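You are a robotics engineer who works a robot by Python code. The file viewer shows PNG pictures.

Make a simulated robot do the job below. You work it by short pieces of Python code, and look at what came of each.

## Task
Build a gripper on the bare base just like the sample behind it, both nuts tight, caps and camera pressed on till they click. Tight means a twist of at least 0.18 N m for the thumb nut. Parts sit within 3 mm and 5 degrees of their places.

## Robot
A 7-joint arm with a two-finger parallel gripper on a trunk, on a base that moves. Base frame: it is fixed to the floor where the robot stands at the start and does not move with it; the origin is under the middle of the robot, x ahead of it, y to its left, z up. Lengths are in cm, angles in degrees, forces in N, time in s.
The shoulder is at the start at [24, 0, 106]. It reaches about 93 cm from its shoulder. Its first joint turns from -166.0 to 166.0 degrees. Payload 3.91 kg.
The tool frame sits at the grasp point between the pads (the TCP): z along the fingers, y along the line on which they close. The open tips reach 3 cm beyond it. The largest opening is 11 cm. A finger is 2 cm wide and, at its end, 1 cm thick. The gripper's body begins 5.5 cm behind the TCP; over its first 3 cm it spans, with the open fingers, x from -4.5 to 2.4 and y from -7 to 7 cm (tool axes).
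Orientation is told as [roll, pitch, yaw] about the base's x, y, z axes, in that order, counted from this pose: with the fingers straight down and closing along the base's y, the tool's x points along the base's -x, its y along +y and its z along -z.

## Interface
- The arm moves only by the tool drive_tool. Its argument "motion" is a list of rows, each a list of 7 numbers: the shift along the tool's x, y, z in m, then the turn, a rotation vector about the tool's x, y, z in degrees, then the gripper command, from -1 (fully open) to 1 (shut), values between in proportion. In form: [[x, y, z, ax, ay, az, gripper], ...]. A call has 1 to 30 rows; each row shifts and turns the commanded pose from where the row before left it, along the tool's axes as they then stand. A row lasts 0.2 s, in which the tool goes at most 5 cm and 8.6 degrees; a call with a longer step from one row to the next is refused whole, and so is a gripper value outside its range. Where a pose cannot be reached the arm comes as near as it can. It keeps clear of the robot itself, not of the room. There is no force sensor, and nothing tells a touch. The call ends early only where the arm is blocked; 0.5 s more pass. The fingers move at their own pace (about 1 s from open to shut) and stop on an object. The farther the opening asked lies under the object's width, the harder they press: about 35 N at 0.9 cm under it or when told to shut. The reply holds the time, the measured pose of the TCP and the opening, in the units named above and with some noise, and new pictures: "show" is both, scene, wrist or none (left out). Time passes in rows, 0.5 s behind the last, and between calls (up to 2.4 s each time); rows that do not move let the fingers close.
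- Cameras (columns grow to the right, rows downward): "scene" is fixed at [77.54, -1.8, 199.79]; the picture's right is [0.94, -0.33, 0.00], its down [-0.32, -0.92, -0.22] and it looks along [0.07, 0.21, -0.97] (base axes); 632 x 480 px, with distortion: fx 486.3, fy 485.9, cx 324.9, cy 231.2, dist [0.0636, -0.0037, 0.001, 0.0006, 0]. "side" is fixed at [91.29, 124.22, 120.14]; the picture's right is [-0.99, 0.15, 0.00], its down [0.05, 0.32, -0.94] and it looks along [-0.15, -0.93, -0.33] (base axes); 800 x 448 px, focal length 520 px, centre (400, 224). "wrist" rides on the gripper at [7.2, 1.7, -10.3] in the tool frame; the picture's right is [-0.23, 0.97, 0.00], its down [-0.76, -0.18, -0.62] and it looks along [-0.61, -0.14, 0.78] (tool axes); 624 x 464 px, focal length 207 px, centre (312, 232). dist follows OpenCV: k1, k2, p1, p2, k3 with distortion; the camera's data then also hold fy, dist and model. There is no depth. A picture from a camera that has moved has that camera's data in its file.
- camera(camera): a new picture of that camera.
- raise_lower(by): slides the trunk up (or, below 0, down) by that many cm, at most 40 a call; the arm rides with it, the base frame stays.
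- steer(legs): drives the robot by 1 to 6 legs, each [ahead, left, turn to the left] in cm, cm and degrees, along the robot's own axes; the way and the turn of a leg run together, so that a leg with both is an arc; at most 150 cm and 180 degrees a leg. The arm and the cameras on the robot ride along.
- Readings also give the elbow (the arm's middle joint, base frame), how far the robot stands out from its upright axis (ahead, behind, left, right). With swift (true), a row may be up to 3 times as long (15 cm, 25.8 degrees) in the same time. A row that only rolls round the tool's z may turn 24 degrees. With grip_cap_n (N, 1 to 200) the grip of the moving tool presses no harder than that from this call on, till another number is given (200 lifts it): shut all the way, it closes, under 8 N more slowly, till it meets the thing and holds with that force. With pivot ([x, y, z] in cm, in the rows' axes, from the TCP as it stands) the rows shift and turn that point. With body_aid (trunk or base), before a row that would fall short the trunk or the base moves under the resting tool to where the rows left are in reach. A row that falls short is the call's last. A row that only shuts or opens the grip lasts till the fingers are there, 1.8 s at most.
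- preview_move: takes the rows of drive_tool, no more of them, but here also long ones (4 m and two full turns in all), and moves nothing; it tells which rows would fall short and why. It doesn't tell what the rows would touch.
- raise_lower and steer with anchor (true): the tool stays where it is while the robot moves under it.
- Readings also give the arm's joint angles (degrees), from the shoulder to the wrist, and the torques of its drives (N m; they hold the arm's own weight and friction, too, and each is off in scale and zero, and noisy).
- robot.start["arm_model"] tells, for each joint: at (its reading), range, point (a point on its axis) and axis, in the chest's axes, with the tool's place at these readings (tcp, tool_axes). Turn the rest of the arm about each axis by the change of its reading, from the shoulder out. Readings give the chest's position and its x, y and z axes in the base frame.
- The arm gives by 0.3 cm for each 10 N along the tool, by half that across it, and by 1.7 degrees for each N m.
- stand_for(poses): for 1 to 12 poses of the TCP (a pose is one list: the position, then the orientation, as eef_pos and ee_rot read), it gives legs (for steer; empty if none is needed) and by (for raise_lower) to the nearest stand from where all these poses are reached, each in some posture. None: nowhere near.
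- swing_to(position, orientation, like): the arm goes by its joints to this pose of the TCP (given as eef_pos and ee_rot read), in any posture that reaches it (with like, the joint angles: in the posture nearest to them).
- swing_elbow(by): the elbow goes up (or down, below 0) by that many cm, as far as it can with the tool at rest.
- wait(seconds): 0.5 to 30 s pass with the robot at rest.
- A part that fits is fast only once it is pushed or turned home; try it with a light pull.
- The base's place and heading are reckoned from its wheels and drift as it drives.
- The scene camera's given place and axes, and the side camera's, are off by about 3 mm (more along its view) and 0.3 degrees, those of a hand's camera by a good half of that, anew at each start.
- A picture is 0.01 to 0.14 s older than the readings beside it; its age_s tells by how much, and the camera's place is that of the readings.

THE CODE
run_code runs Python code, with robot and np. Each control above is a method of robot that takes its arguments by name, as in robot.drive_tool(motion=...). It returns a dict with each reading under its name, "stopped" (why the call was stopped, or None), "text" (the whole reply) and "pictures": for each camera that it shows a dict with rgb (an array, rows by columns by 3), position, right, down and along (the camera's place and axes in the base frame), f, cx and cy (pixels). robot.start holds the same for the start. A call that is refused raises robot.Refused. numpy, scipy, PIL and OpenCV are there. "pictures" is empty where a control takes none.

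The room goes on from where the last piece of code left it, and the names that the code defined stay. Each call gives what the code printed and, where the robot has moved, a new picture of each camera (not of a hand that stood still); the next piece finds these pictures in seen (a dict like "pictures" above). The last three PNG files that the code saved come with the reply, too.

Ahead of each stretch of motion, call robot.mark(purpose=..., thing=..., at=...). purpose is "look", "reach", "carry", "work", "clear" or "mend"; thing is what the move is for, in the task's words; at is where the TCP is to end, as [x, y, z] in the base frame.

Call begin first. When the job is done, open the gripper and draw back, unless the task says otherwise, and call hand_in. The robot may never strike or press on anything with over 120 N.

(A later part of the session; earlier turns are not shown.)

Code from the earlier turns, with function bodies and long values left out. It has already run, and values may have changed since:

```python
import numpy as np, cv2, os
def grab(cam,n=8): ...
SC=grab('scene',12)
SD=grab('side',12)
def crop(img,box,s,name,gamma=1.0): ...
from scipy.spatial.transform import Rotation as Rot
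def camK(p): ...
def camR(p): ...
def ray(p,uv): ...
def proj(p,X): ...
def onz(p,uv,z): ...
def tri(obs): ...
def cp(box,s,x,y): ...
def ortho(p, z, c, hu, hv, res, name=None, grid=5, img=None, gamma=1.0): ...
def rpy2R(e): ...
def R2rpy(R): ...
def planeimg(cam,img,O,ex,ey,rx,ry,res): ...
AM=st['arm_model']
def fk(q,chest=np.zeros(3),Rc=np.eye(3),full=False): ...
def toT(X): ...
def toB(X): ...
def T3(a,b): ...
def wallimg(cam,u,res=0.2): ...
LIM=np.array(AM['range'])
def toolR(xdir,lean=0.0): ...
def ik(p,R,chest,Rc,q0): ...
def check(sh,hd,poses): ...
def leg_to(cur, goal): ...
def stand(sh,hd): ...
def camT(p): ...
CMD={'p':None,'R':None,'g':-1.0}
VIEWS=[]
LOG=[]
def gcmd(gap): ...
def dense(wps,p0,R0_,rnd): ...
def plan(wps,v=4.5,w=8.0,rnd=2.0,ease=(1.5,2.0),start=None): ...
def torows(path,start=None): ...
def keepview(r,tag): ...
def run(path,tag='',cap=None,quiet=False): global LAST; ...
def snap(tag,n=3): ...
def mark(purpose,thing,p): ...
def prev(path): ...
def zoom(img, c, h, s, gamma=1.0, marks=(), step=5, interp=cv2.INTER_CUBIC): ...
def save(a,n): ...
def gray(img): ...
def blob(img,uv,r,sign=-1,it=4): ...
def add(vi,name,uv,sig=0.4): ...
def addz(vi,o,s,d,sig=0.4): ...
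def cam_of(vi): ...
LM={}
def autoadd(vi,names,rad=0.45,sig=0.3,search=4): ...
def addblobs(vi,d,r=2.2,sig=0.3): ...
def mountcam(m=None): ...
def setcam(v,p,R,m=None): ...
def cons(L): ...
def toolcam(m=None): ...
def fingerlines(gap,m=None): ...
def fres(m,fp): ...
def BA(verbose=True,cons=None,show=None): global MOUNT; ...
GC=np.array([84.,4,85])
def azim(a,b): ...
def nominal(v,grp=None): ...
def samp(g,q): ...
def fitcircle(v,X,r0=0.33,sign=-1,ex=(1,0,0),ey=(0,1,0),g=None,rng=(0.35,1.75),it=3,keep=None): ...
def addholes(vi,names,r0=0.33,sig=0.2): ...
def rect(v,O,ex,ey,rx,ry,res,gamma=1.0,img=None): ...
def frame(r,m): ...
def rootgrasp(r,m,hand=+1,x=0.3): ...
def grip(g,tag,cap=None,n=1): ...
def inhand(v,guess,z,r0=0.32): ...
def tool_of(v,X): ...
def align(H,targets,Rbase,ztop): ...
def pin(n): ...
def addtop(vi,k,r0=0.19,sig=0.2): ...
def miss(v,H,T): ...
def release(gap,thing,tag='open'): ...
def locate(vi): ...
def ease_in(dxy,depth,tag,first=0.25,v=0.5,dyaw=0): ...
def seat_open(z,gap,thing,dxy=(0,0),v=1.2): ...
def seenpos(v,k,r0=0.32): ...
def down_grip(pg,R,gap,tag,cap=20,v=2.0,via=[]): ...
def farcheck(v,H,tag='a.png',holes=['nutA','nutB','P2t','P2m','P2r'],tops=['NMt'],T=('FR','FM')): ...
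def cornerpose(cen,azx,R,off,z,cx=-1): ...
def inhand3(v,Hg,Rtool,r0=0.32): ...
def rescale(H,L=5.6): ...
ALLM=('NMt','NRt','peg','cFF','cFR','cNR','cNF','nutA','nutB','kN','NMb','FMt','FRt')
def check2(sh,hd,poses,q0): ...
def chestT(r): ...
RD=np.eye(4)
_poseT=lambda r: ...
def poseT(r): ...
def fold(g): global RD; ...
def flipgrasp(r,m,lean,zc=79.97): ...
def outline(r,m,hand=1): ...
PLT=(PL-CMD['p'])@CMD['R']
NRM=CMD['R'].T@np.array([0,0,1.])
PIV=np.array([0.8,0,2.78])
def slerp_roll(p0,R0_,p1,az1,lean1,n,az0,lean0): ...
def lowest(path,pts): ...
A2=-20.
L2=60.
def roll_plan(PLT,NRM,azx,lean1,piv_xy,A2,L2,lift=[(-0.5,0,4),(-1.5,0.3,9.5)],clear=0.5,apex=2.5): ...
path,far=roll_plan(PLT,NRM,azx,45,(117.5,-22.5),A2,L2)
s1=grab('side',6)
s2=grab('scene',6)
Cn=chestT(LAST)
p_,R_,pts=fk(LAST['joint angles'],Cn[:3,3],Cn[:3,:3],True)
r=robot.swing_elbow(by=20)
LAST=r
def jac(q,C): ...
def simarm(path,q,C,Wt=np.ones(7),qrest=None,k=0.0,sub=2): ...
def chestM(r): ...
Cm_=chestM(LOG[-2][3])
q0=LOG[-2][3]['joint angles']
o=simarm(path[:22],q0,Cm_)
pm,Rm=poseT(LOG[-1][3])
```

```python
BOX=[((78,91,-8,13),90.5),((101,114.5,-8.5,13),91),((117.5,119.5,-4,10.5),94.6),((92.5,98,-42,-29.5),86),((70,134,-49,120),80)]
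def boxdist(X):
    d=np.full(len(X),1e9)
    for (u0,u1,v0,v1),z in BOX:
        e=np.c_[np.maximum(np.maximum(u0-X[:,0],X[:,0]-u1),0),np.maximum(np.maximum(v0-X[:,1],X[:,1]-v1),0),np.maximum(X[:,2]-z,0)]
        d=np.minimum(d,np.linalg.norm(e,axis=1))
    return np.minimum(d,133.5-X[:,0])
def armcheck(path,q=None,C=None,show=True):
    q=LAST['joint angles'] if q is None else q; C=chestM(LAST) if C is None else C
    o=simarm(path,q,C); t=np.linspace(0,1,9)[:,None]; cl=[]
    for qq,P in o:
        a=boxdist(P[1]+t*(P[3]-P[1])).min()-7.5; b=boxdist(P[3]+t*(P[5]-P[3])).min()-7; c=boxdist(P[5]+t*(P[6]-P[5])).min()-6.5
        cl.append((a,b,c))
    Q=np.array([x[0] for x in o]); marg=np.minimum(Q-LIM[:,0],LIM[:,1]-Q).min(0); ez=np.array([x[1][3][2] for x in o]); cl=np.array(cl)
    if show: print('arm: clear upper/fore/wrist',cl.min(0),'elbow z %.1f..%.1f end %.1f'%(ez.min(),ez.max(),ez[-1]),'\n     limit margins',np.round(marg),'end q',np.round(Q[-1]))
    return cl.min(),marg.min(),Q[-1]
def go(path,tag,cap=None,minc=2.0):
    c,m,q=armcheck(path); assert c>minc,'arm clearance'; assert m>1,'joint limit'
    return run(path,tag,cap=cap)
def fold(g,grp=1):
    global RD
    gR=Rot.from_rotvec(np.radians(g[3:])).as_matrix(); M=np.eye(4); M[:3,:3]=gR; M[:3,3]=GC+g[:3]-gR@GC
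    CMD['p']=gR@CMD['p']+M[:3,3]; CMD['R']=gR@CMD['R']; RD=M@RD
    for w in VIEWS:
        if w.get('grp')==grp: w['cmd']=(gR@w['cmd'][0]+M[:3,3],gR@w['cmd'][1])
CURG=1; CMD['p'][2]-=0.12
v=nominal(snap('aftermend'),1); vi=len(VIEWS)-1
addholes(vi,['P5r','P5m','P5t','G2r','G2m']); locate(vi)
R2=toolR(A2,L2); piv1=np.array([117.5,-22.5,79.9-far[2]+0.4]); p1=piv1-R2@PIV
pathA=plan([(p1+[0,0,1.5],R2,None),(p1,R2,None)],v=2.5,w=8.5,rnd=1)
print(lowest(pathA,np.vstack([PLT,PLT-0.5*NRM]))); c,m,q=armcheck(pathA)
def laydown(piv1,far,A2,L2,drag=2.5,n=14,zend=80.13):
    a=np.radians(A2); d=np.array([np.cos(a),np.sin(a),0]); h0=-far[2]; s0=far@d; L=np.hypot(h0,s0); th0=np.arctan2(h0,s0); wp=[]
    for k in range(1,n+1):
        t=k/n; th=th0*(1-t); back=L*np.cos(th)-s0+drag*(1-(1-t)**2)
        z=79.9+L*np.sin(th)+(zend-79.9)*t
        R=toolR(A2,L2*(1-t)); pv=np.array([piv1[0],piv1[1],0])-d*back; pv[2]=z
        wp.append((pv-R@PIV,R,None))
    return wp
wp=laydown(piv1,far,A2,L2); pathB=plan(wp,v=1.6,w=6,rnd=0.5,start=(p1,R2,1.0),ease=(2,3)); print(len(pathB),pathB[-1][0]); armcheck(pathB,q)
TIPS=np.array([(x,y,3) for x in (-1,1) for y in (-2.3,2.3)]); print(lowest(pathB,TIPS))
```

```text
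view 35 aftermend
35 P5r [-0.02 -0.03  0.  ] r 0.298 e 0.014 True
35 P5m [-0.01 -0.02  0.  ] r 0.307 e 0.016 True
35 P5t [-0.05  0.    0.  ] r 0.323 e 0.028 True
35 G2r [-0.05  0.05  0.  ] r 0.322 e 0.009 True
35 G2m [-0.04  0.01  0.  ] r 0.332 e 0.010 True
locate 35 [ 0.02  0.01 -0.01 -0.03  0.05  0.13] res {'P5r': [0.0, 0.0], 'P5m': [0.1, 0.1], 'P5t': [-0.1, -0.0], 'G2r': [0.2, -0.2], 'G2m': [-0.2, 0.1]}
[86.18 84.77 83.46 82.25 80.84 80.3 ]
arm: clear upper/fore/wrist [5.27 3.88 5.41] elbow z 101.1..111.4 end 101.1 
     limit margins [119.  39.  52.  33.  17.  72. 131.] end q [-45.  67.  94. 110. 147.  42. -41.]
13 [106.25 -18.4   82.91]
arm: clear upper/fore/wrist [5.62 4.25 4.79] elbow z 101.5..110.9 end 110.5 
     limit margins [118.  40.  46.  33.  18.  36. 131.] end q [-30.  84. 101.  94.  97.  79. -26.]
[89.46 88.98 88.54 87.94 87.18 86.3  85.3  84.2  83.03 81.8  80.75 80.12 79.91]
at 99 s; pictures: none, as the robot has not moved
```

```python
mark('work','finger plate, turned over',pathB[-1][0])
go(pathA,'P4hang',cap=20); 
wp=laydown(piv1,far,A2,L2,zend=80.2); pathB=plan(wp,v=1.6,w=6,rnd=0.5,ease=(2,3))
n1=7
go([(CMD['p'].copy(),CMD['R'],1.0)]+pathB[:n1],'P4lay1',cap=4); v=nominal(snap('P4lay1'),1)
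save(zoom(v['rgb'],(312,180),(110,110),4,0.8,step=10),'a.png')
s1=grab('side',3); save(zoom(s1['rgb'],(220,190),(80,55),6,1.0,step=10),'b.png')
```

```text
arm: clear upper/fore/wrist [5.27 3.88 5.41] elbow z 101.1..111.4 end 101.1 
     limit margins [119.  39.  52.  33.  17.  72. 131.] end q [-45.  67.  94. 110. 147.  42. -41.]
P4hang rows 6 t 101.3 pos [114.81 -21.47  92.1 ] err [-0.05  0.07  0.1 ] [-0.2  -0.25  0.23] gap 2.47 
   q [-44.8, 67.5, 93.6, 110.9, 146.9, 42.7, -40.8] tq [-0.63, 14.55, -8.67, 1.9, 0.44, -0.84, -0.03] elbow [ 71.09   8.09 100.61] chestz 114.74
arm: clear upper/fore/wrist [5.05 3.69 5.41] elbow z 100.8..109.7 end 109.7 
     limit margins [118.  41.  50.  33.  17.  51. 131.] end q [-42.  83.  97. 111. 114.  64. -34.]
P4lay1 rows 8 t 103.4 pos [107.44 -18.67  88.61] err [0.03 0.16 0.14] [-0.34  0.11  0.22] gap 2.49 
   q [-42.5, 82.6, 97.2, 111.4, 113.6, 63.3, -34.1] tq [0.31, 15.79, -8.87, 0.47, 0.41, -0.4, -0.06] elbow [ 73.16   9.48 110.14] chestz 115.18
view 36 P4lay1
at 103 s; pictures: scene, wrist, side, a.png, b.png
```

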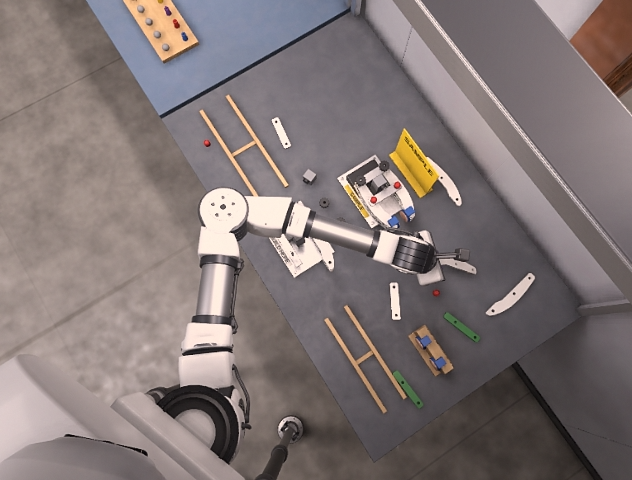

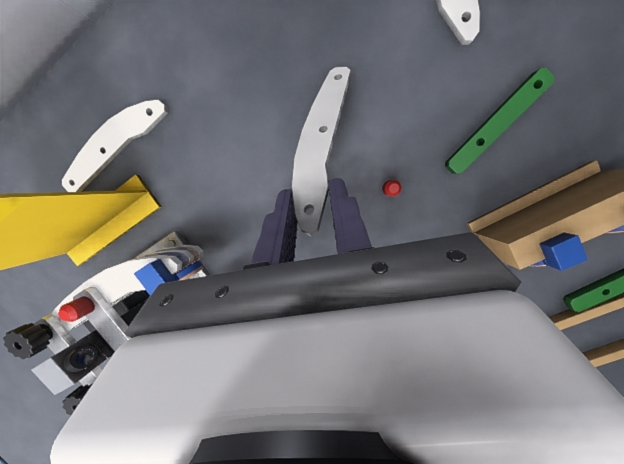

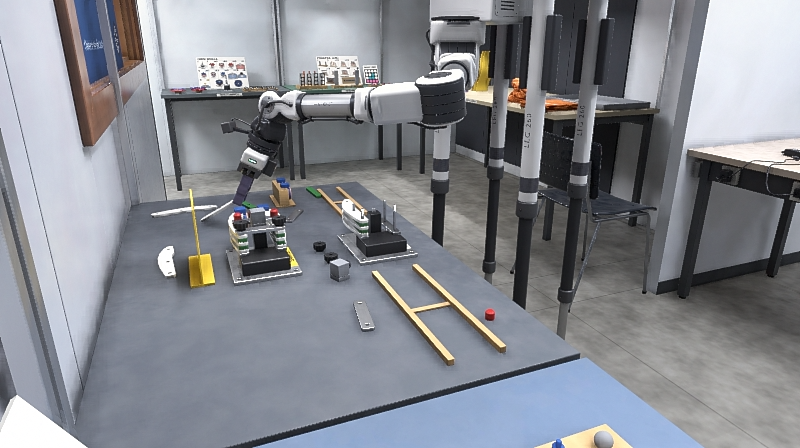

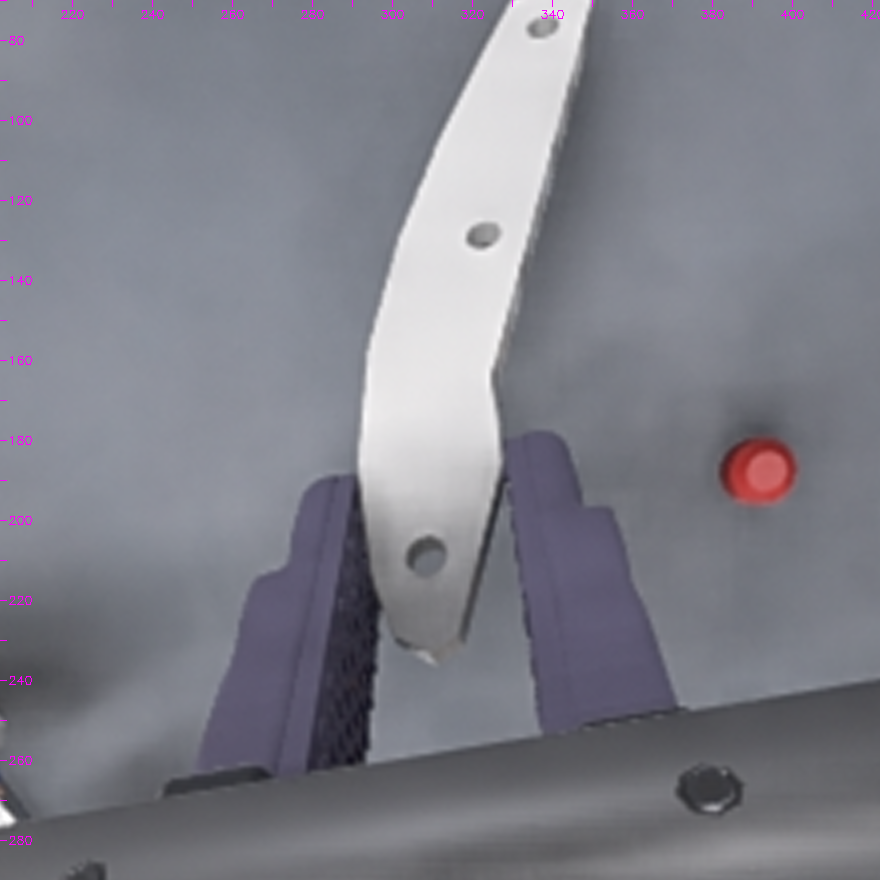

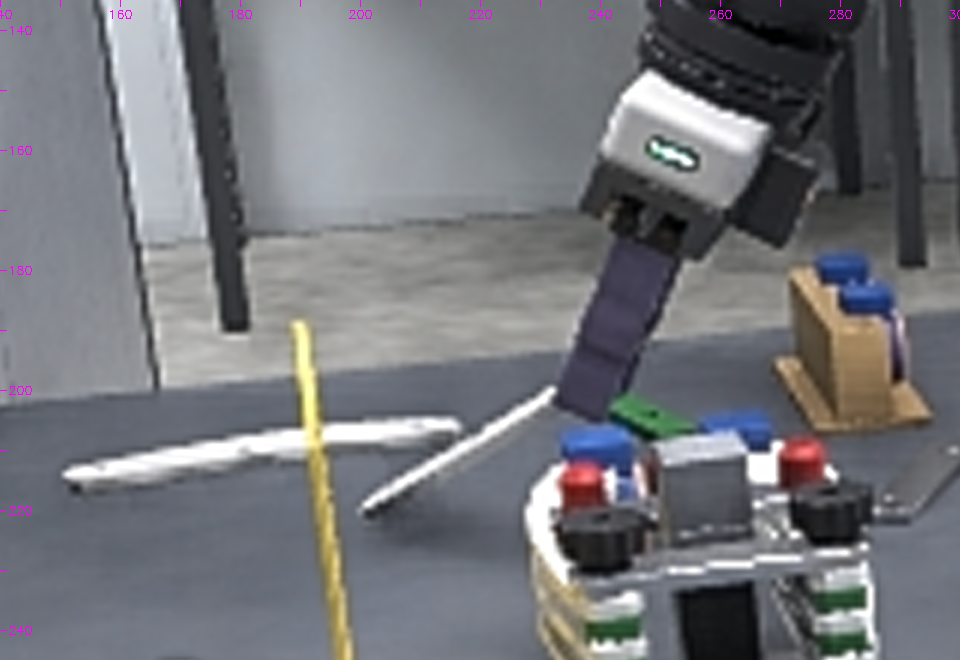

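```python
go(pathB[n1:],'P4lay2',cap=4); v=nominal(snap('P4flat'),1); vi=len(VIEWS)-1
def laidholes(v,A2):
    p,R=v['pose']; c=p+R@PIV; c[2]=80.42; a=np.radians(A2-20.5); e=np.array([np.cos(a),np.sin(a),0]); n=np.cross([0,0,1],e)
    out=[]
    for x in (10.59,4.99):
        g=c+x*e+0.24*n
        best=None
        for dx in (-0.4,0,0.4):
            for dy in (-0.4,0,0.4):
                X,r,er=fitcircle(v,g+dx*e+dy*n,0.32,it=5)
                sc=er+abs(r-0.32)
                if best is None or sc<best[0]: best=(sc,X,r,er)
        print(best[1],best[1]-g,'r %.3f e %.3f'%best[2:]); out.append(best[1])
    print('spacing',np.linalg.norm(out[0]-out[1]),azim(out[1],out[0]))
    return out
a,b=laidholes(v,A2)
save(zoom(v['rgb'],(330,130),(110,130),3,0.8,step=10,marks=[proj(v,outline(a,b,-1))]),'a.png')
```

```text
arm: clear upper/fore/wrist [12.65  7.92  4.82] elbow z 110.6..111.0 end 110.6 
     limit margins [124.  40.  46.  38.  54.  36. 139.] end q [-29.  84. 101.  94.  97.  79. -27.]
P4lay2 rows 6 t 104.9 pos [106.33 -18.34  83.36] err [0.08 0.06 0.38] [-0.48 -0.15  0.2 ] gap 2.51 
   q [-29.8, 84.1, 101.1, 94.5, 96.7, 79.0, -26.3] tq [-0.17, 16.53, -6.43, -0.37, -0.2, 0.26, -0.03] elbow [ 78.92   4.48 110.88] chestz 115.19
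view 37 P4flat
[115.59 -25.69  80.42] [ 0.39 -0.32  0.  ] r 0.340 e 0.102
[111.03 -21.84  80.42] [ 0.08 -0.11  0.  ] r 0.326 e 0.009
spacing 5.967757662419733 -40.141947226817706
at 105 s; pictures: scene, wrist, side, a.png
```

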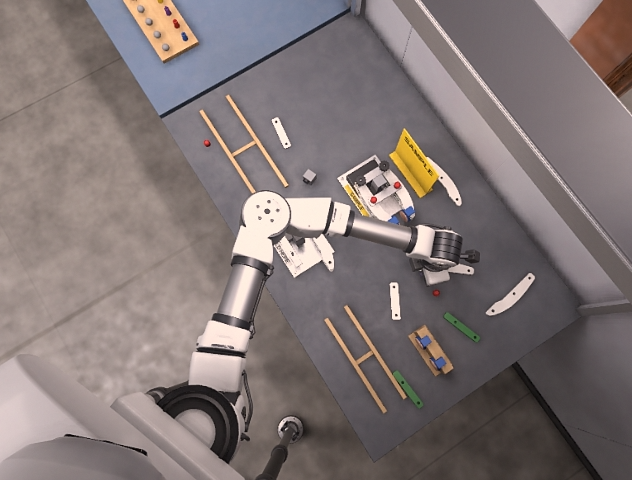

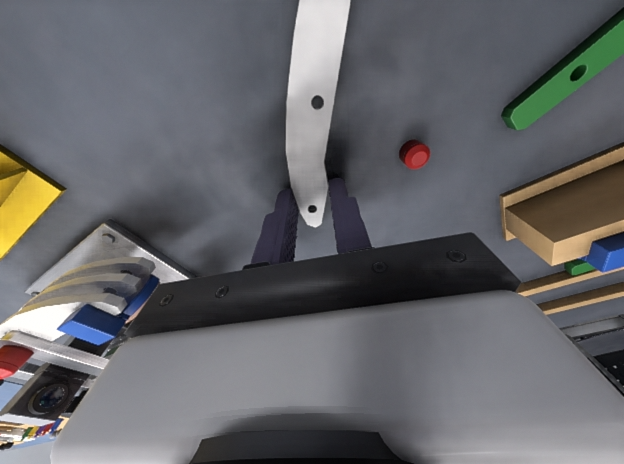

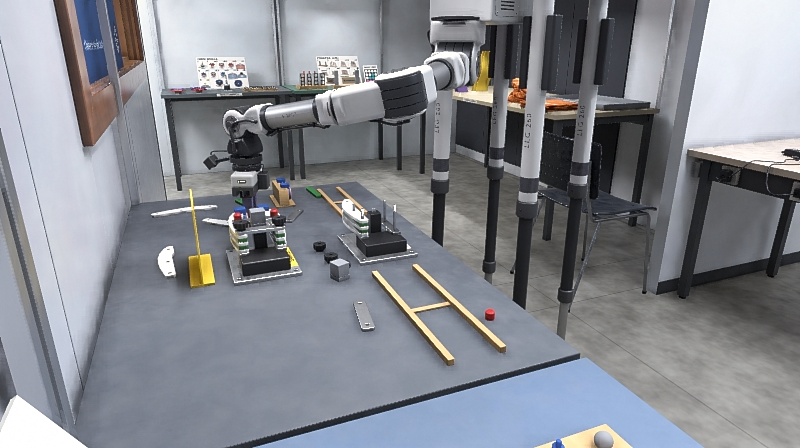

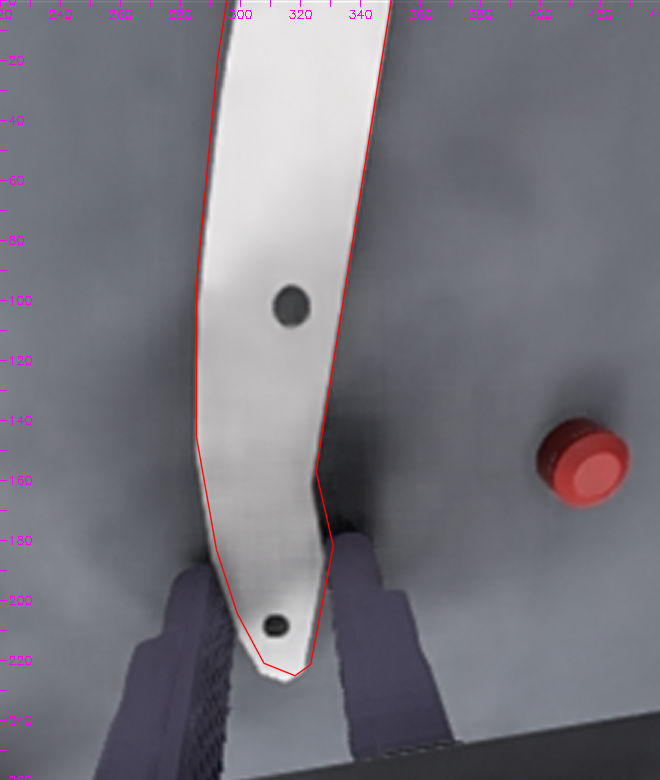

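```python
def Agrasp(m,azroot,hand=-1,yc=0.37,x=1.7):
    a=np.radians(azroot); e=np.array([np.cos(a),np.sin(a),0]); ey=np.cross([0,0,1],-e)
    return np.array(m)-x*e+hand*yc*ey
def regripA(m,azroot,tag):
    pg=Agrasp(m,azroot); pg[2]=82.95; R=toolR(azroot); c=CMD['p'].copy()
    mark('reach','finger plate',pg)
    path=[(c,CMD['R'],gcmd(4.2))]
    path+=plan([(c+[0,0,0.9],CMD['R'],None),(pg+[0,0,0.9],R,None),(pg,R,None)],v=2,w=8.5,rnd=0.6,start=(c,CMD['R'],gcmd(4.2)))
    path+=[(pg,R,gcmd(4.2)),(pg,R,1.0)]
    go(path,tag,cap=20); return nominal(snap(tag),CURG)
v=regripA(b,-40.1,'P4A')
H=inhand(v,[(7.3,0.37),(1.7,0.37)],2.6)
save(zoom(v['rgb'],(310,130),(110,130),3,0.8,step=10),'a.png')
```

```text
arm: clear upper/fore/wrist [12.72  7.94  4.82] elbow z 110.7..111.2 end 110.7 
     limit margins [135.  39.  46.  53.  67.  35. 146.] end q [-23.  84. 101.  85.  95.  79.  -4.]
P4A rows 8 t 108.6 pos [110.04 -20.33  83.06] err [0.07 0.14 0.11] [-0.29  0.12 -0.  ] gap 2.46 
   q [-22.9, 84.1, 100.6, 85.1, 94.7, 78.9, -3.4] tq [0.12, 18.37, -8.72, -0.56, 0.08, 0.0, -0.07] elbow [ 81.82   1.31 110.78] chestz 115.18
view 38 P4A
  hole [7.31 0.42 2.6 ] r 0.331 e 0.008
  hole [1.7 0.4 2.6] r 0.322 e 0.008
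  spacing 5.613 angle -179.82
at 109 s; pictures: scene, wrist, side, a.png
```

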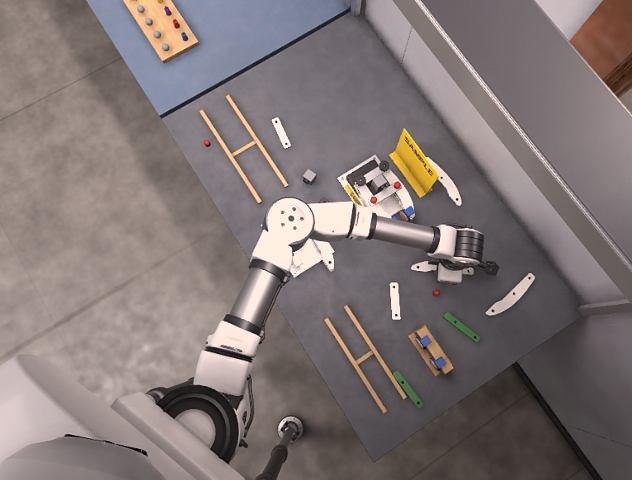

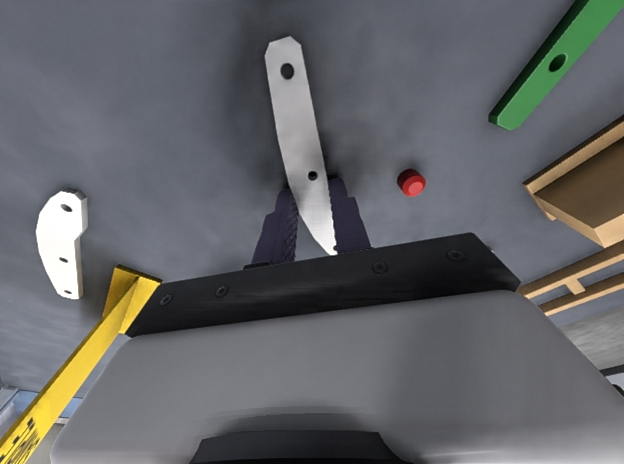

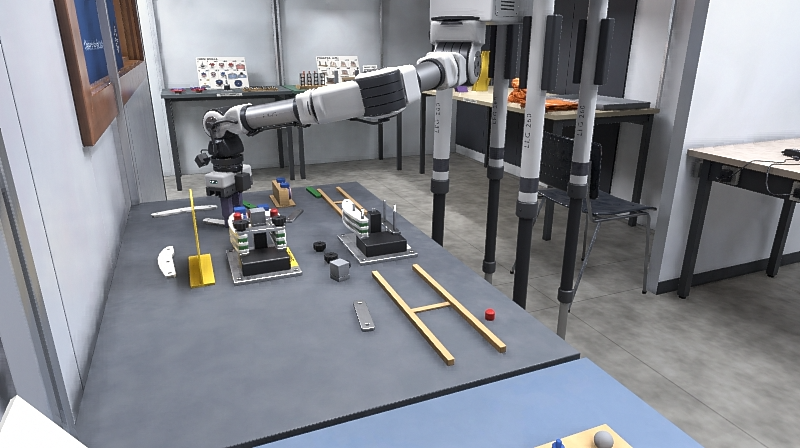

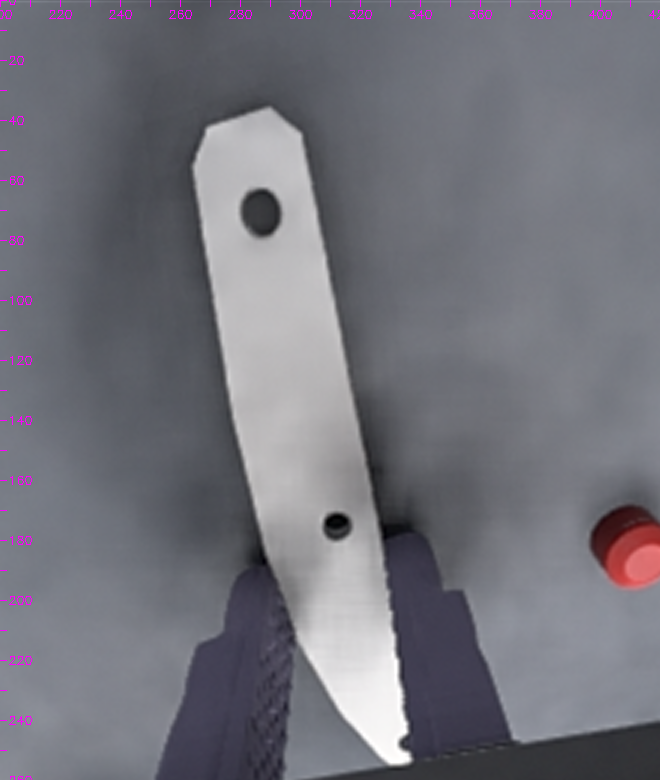

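```python
H=rescale(H); print(H)
def carry_near(H,Rb,ztop,tag,thing,vias):
    p,R=align(H,[pin('NR'),pin('NM')],Rb,ztop); print(p)
    mark('carry',thing,p-[0,0,4])
    path=plan(vias+[(p+[0.5,-4,1.3],R,None),(p+[0,-1.2,0.5],R,None),(p,R,None)],rnd=3,w=8.5)
    go(path,tag); return nominal(snap(tag),CURG)
c=CMD['p']
v=carry_near(H,toolR(90),90.35,'P4over','finger plate',[(c+[-0.5,0,4],CMD['R'],None),((97,-17,93.5),toolR(10),None)])
vi=len(VIEWS)-1
H2=inhand(v,H[:,:2],H[0,2])
save(zoom(v['rgb'],(330,130),(170,130),4,1.0,step=10,marks=[proj(v,LM[k]) for k in ALLM]),'a.png')
```

```text
[[7.31 0.42 2.57]
 [1.71 0.4  2.57]]
[80.64 -0.6  92.92]
arm: clear upper/fore/wrist [13.52  9.79  7.29] elbow z 111.5..117.9 end 117.4 
     limit margins [81. 29. 47.  9. 70. 29. 45.] end q [ -83.   94.   95.  136.   91.   84. -122.]
P4over rows 19 t 113.1 pos [80.79 -0.48 93.02] err [0.15 0.12 0.1 ] [-0.3  0.   0.2] gap 2.46 
   q [-83.6, 95.4, 94.5, 135.8, 89.2, 82.9, -121.7] tq [-0.16, 13.33, -6.32, -1.13, 0.23, -0.04, -0.13] elbow [ 48.56  15.24 117.94] chestz 114.62
view 39 P4over
  hole [7.25 0.47 2.57] r 0.286 e 0.032
  hole [1.73 0.39 2.57] r 0.324 e 0.017
  spacing 5.518 angle -179.24
at 113 s; pictures: scene, wrist, side, a.png
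```

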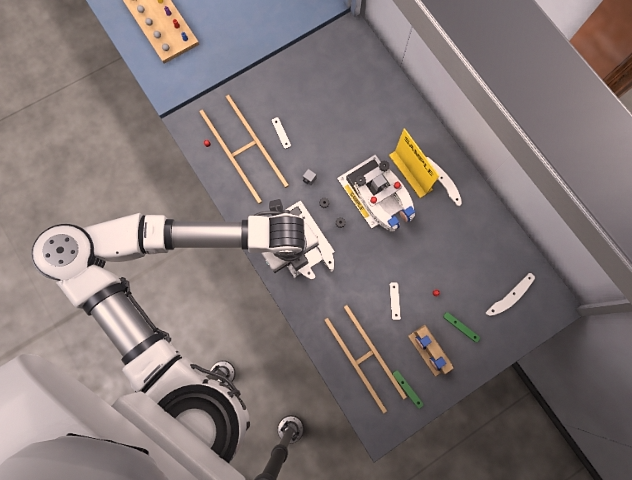

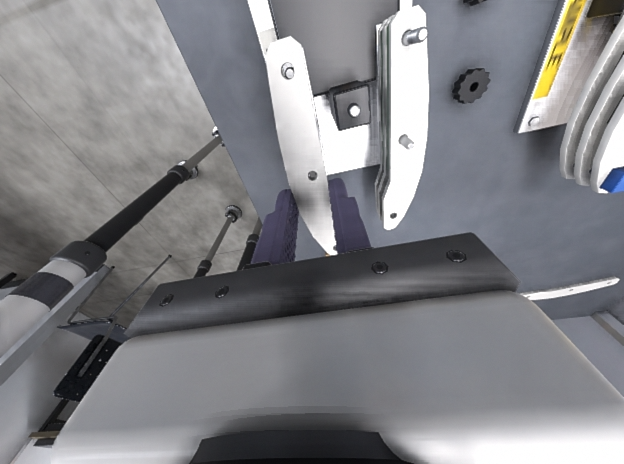

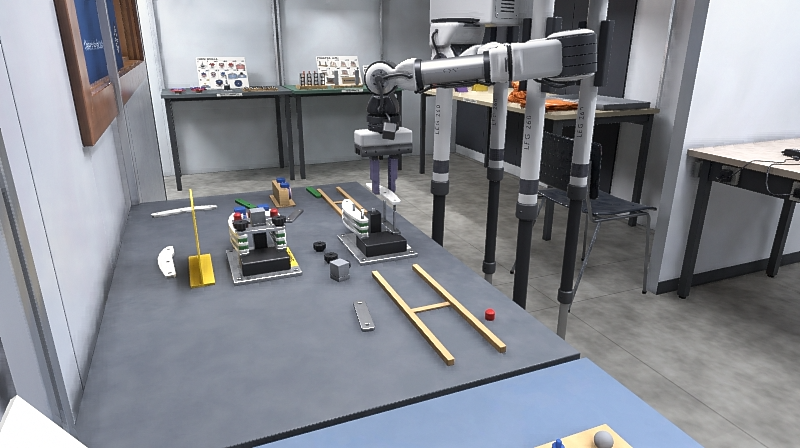

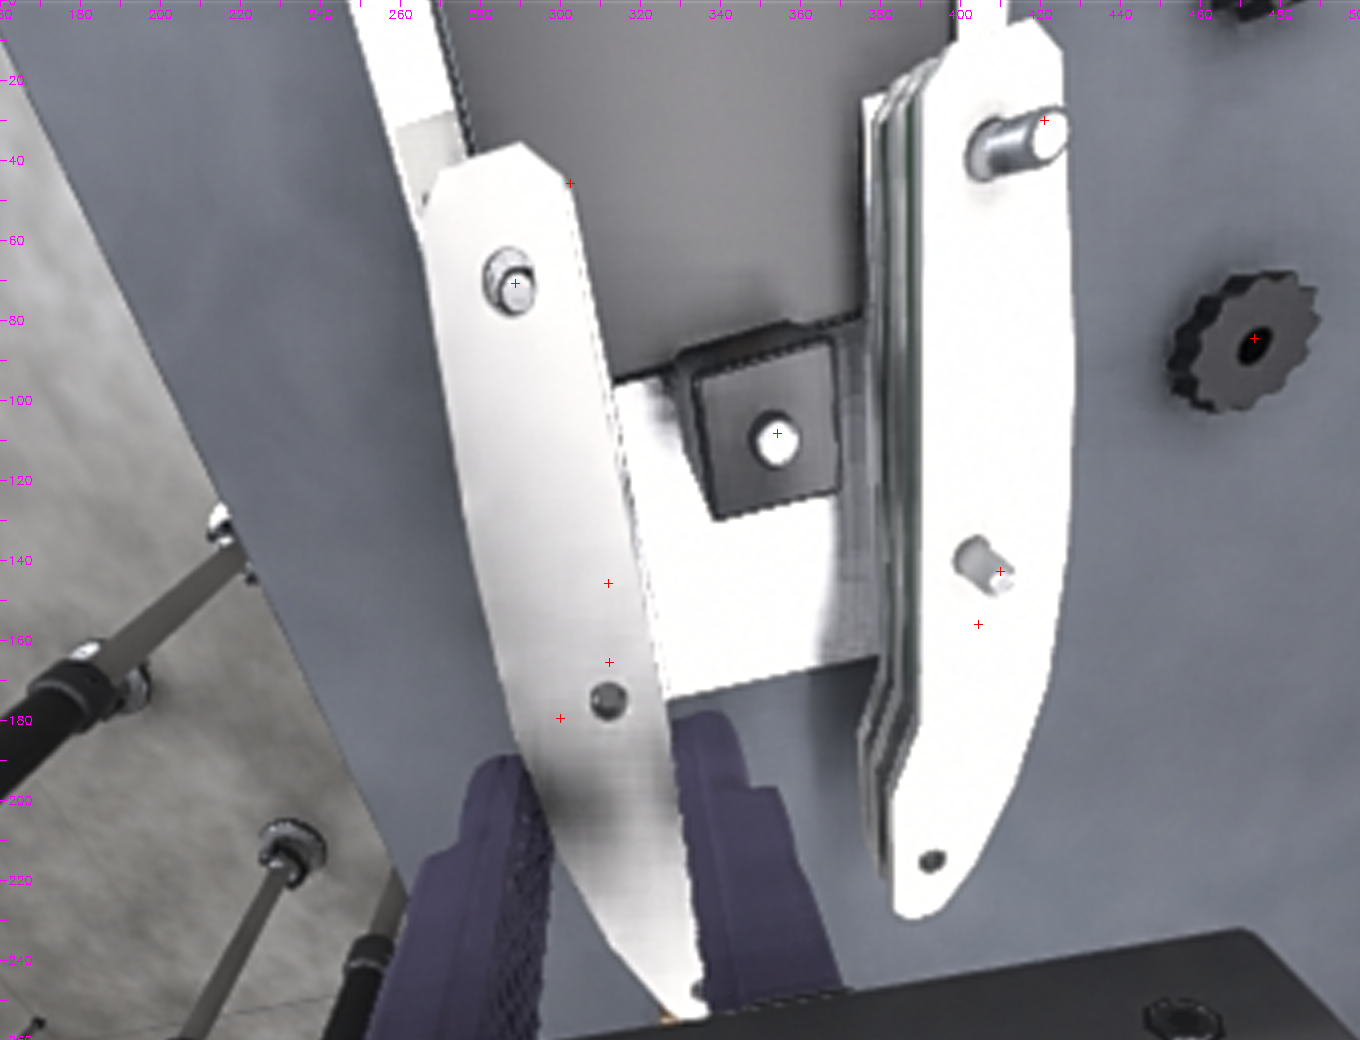

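```python
LM['FTip']=np.array([87.33,-5.73,87.0])
def nearcheck(v,H,extra=[],lvl=None):
    vi=len(VIEWS)-1; v['sp']=0.12
    for rep in range(2):
        addholes(vi,['nutB']+extra); addtop(vi,'FRt',0.21); addtop(vi,'NRt',0.2); addtop(vi,'peg',0.3,sig=0.4); locate(vi)
    e=miss(v,H,[pin('NR'),pin('NM')])
    a=zoom(v['rgb'],(370,130),(130,130),4,1.0,step=10,marks=[proj(v,LM[k]) for k in ALLM+('FTip',)]); save(a,'a.png')
    return e
e=nearcheck(v,H)
X,r,er=fitcircle(v,LM['FTip'],0.32,it=5); print('far tip hole',X,r,er)
```

```text
39 nutB [ 0.04 -0.14  0.  ] r 0.334 e 0.012 True
39 FRt [ 0.08 -0.16  0.  ] r 0.206 e 0.007 True
39 NRt [-0.02 -0.09  0.  ] r 0.195 e 0.021 True
39 peg [-0.01 -0.13  0.  ] r 0.302 e 0.019 True
locate 39 [ 0.04  0.12 -0.12 -0.41 -0.03  0.36] res {'nutB': [0.1, 0.2], 'FRt': [-0.2, -0.3], 'NRt': [0.1, 0.1], 'peg': [0.2, 0.1]}
39 nutB [-0.01  0.02  0.  ] r 0.332 e 0.011 True
39 FRt [ 0.01 -0.02  0.  ] r 0.204 e 0.007 True
39 NRt [-0.01  0.01  0.  ] r 0.193 e 0.020 True
39 peg [-0.01  0.01  0.  ] r 0.299 e 0.019 True
locate 39 [ 0.04  0.12 -0.12 -0.41 -0.03  0.36] res {'nutB': [0.1, 0.2], 'FRt': [-0.2, -0.3], 'NRt': [0.1, 0.1], 'peg': [0.2, 0.1]}
holes [[81.13  6.81 90.18]
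 [81.09  1.21 90.22]] 
pin-hole [ 0.   -0.11 -0.03 -0.09] yaw err -0.36
far tip hole [87.28 -5.82 87.  ] 0.31925463134110826 0.012968961135032405
at 113 s; pictures: a.png
```

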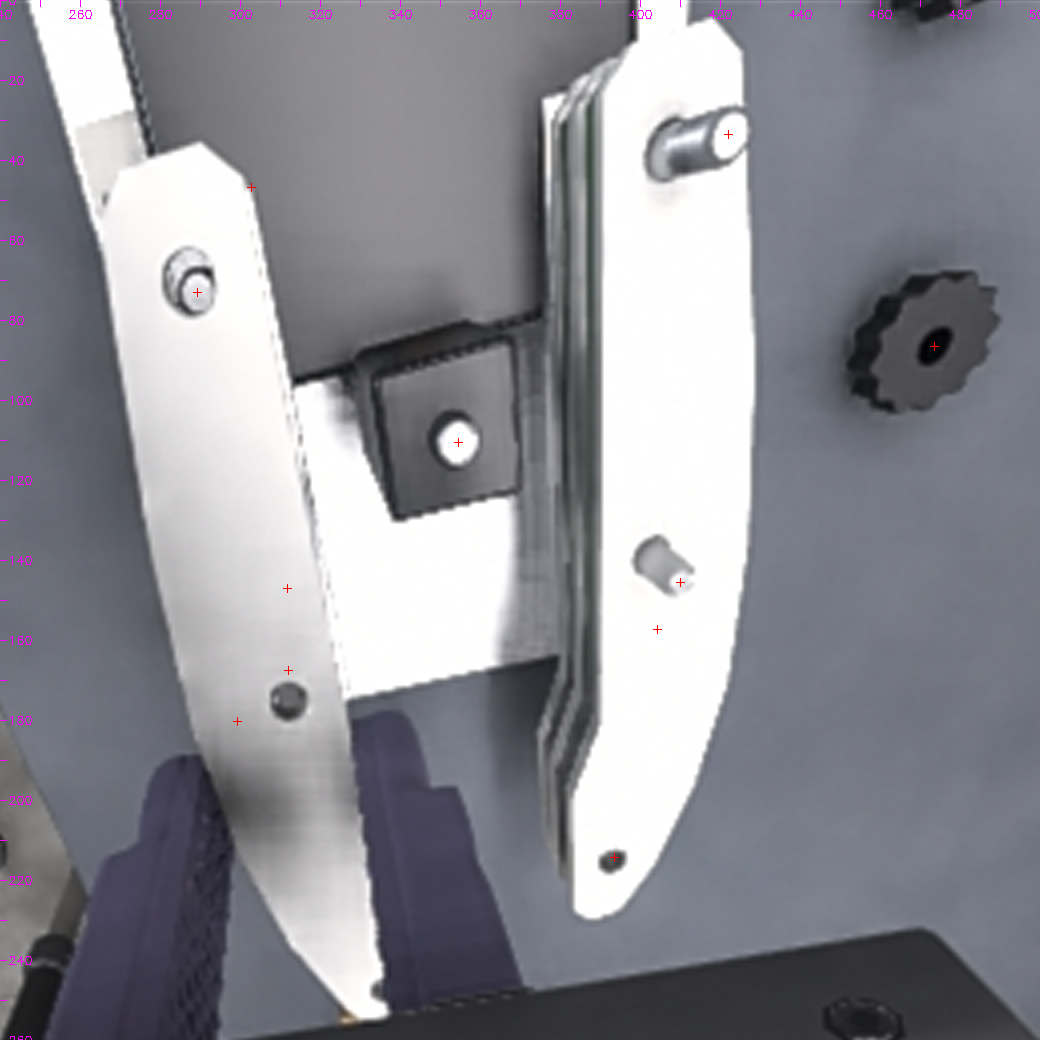

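```python
LM['FTip']=X
def ease_in(dxy,depth,tag,first=0.2,v=0.5,dyaw=0):
    p=CMD['p']+np.r_[dxy,0]; R=Rot.from_euler('z',dyaw,degrees=True).as_matrix()@CMD['R']
    path=[(p+[0,0,-first],R,CMD['g'])]+plan([(p+[0,0,-depth],R,None)],v=v,ease=(1,1),start=(p+[0,0,-first],R,CMD['g']))
    run(path,tag); return nominal(snap(tag),CURG)
v=ease_in([-0.04,-0.10],1.85,'P4in',dyaw=-0.35)
H2=inhand(v,H[:,:2],H[0,2]); e=nearcheck(v,H)
```

```text
P4in rows 6 t 114.6 pos [80.69 -0.66 90.98] err [ 0.1   0.04 -0.09] [-0.1  -0.1  -0.05] gap 2.46 
   q [-83.2, 94.3, 97.5, 135.8, 92.4, 81.6, -121.8] tq [0.39, 12.14, -6.26, -0.22, -0.46, 0.11, -0.13] elbow [ 48.78  15.38 116.89] chestz 114.62
view 40 P4in
  hole [7.32 0.4  2.57] r 0.363 e 0.016
  hole [1.71 0.41 2.57] r 0.341 e 0.010
  spacing 5.609 angle 179.98
40 nutB [ 0.01 -0.06  0.  ] r 0.339 e 0.009 True
40 FRt [ 0.05 -0.08  0.  ] r 0.205 e 0.004 True
40 NRt [-0.03 -0.06  0.  ] r 0.204 e 0.004 True
40 peg [-0.04 -0.08  0.  ] r 0.303 e 0.022 True
locate 40 [ 0.03  0.07 -0.12 -0.26 -0.15  0.11] res {'nutB': [0.1, 0.1], 'FRt': [-0.2, -0.1], 'NRt': [0.0, 0.0], 'peg': [0.6, 0.0]}
40 nutB [-0.01  0.01  0.  ] r 0.338 e 0.009 True
40 FRt [ 0.01 -0.    0.  ] r 0.203 e 0.003 True
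40 NRt [-0.  0.  0.] r 0.202 e 0.004 True
40 peg [-0.03  0.01  0.  ] r 0.300 e 0.022 True
locate 40 [ 0.03  0.07 -0.12 -0.26 -0.15  0.11] res {'nutB': [0.1, 0.1], 'FRt': [-0.2, -0.1], 'NRt': [0.0, 0.0], 'peg': [0.6, 0.0]}
holes [[81.15  6.66 88.34]
 [81.05  1.06 88.37]] 
pin-hole [-0.02  0.04  0.    0.05] yaw err 0.24
at 115 s; pictures: scene, wrist, side, a.png
```

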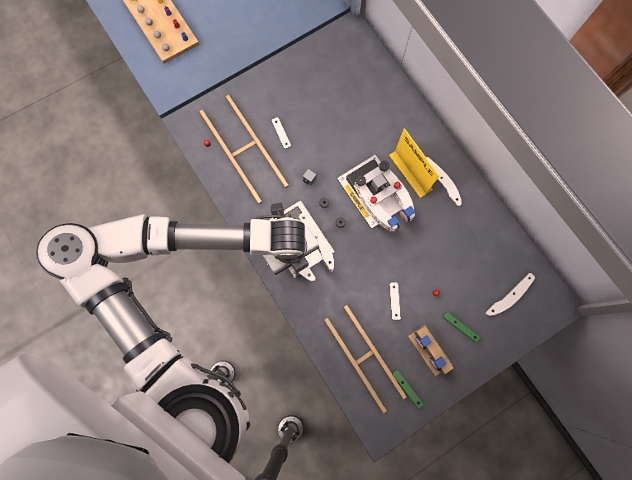

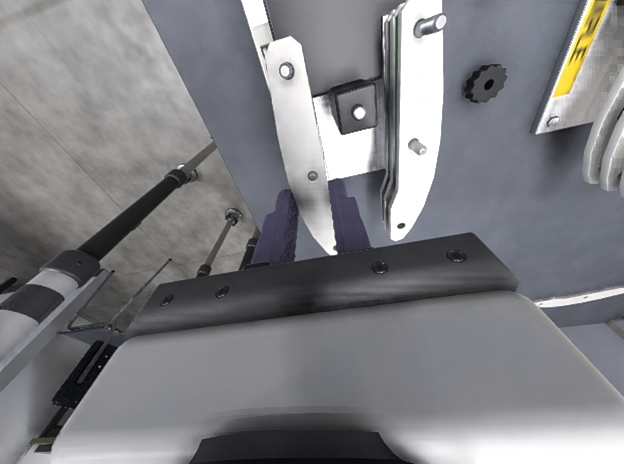

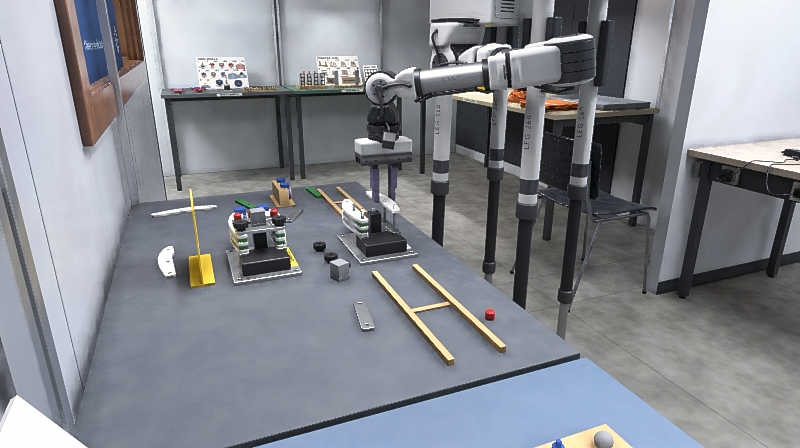

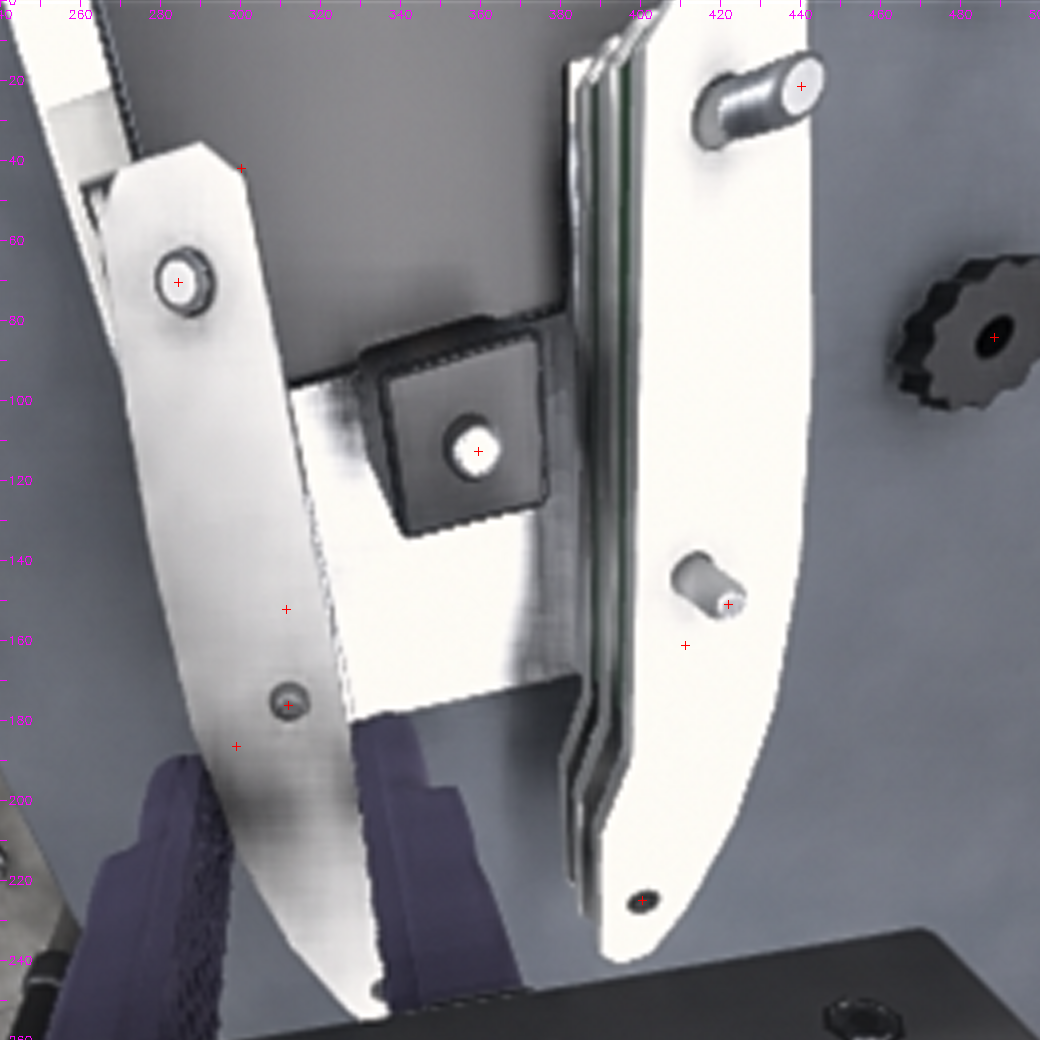

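```python
v=seat_open(87.13,3.6,'finger plate',(0.0,0.04))
H2=inhand(v,H[:,:2],H[0,2])
save(zoom(v['rgb'],(350,130),(130,130),3,1.0,step=10),'a.png')
def leave(gap,thing,zup=94):
    run(release(gap,thing),'open'); c=CMD['p'].copy(); c[2]=zup; return (c,CMD['R'],None)
if abs(H2[0,0]-H[0,0])<0.15 and abs(H2[1,0]-H[1,0])<0.15:
    w0=leave(3.6,'finger plate')
    azr=azim(LM['G2m'],LM['G2r']); pg=Agrasp(LM['G2m'],azr,yc=0); print(azr,pg)
    mark('reach','green spacer',(pg[0],pg[1],83))
    path=plan([w0,((92,-15,94.5),toolR(10),gcmd(3.6)),((pg[0]-0.5,pg[1]+2,90),toolR(azr+8),None),((pg[0],pg[1],87),toolR(azr),None)],rnd=2.5,w=8.5)
    go(path,'G2hover'); v=nominal(snap('G2hover'),1); vi=len(VIEWS)-1
    addholes(vi,['G2r','G2m','P5r','P5m','P5t','G3r','G3m'])
```

```text
seat rows 5 t 115.9 pos [80.73 -0.67 87.15] err [ 0.14 -0.01  0.02] [-0.   -0.1  -0.05] gap 2.46 
   q [-82.3, 91.8, 103.6, 134.8, 98.5, 79.0, -122.4] tq [0.0, 11.77, -6.14, 0.64, -0.54, -0.05, 0.01] elbow [ 48.98  15.54 114.88] chestz 114.62
view 41 seat
  hole [7.32 0.35 2.57] r 0.361 e 0.069
  hole [1.69 0.4  2.57] r 0.364 e 0.058
  spacing 5.630 angle 179.52
open rows 1 t 116.9 pos [80.74 -0.69 87.15] err [ 0.14 -0.03  0.02] [-0.1  -0.1  -0.05] gap 3.56 
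   q [-82.4, 91.7, 103.6, 134.8, 98.4, 79.0, -122.3] tq [0.19, 12.56, -7.1, -0.46, 0.14, 0.08, -0.04] elbow [ 48.98  15.54 114.88] chestz 114.62
-72.20828132088573 [104.47 -31.83  80.61]
arm: clear upper/fore/wrist [14.78 11.62  5.12] elbow z 112.8..118.5 end 112.8 
     limit margins [81. 28. 46. 11. 68. 30. 50.] end q [-16.  88.  98.  97.  93.  82.  10.]
G2hover rows 22 t 121.8 pos [104.49 -31.85  87.08] err [ 0.02 -0.02  0.08] [-0.13  0.06  0.11] gap 3.56 
   q [-15.9, 87.9, 98.6, 97.1, 93.0, 81.6, 10.3] tq [-0.59, 17.38, -8.54, -0.28, 0.18, -0.11, -0.1] elbow [ 84.42  -2.47 112.89] chestz 114.88
view 42 G2hover
42 G2r [-0.02  0.06  0.  ] r 0.330 e 0.011 True
42 G2m [-0.03  0.02  0.  ] r 0.325 e 0.005 True
42 P5r [0.07 0.04 0.  ] r 0.319 e 0.011 True
42 P5m [0.04 0.04 0.  ] r 0.323 e 0.008 True
42 P5t [0.   0.05 0.  ] r 0.347 e 0.006 True
42 G3m [0.12 0.02 0.  ] r 0.322 e 0.008 True
at 122 s; pictures: scene, wrist, side, a.png
```

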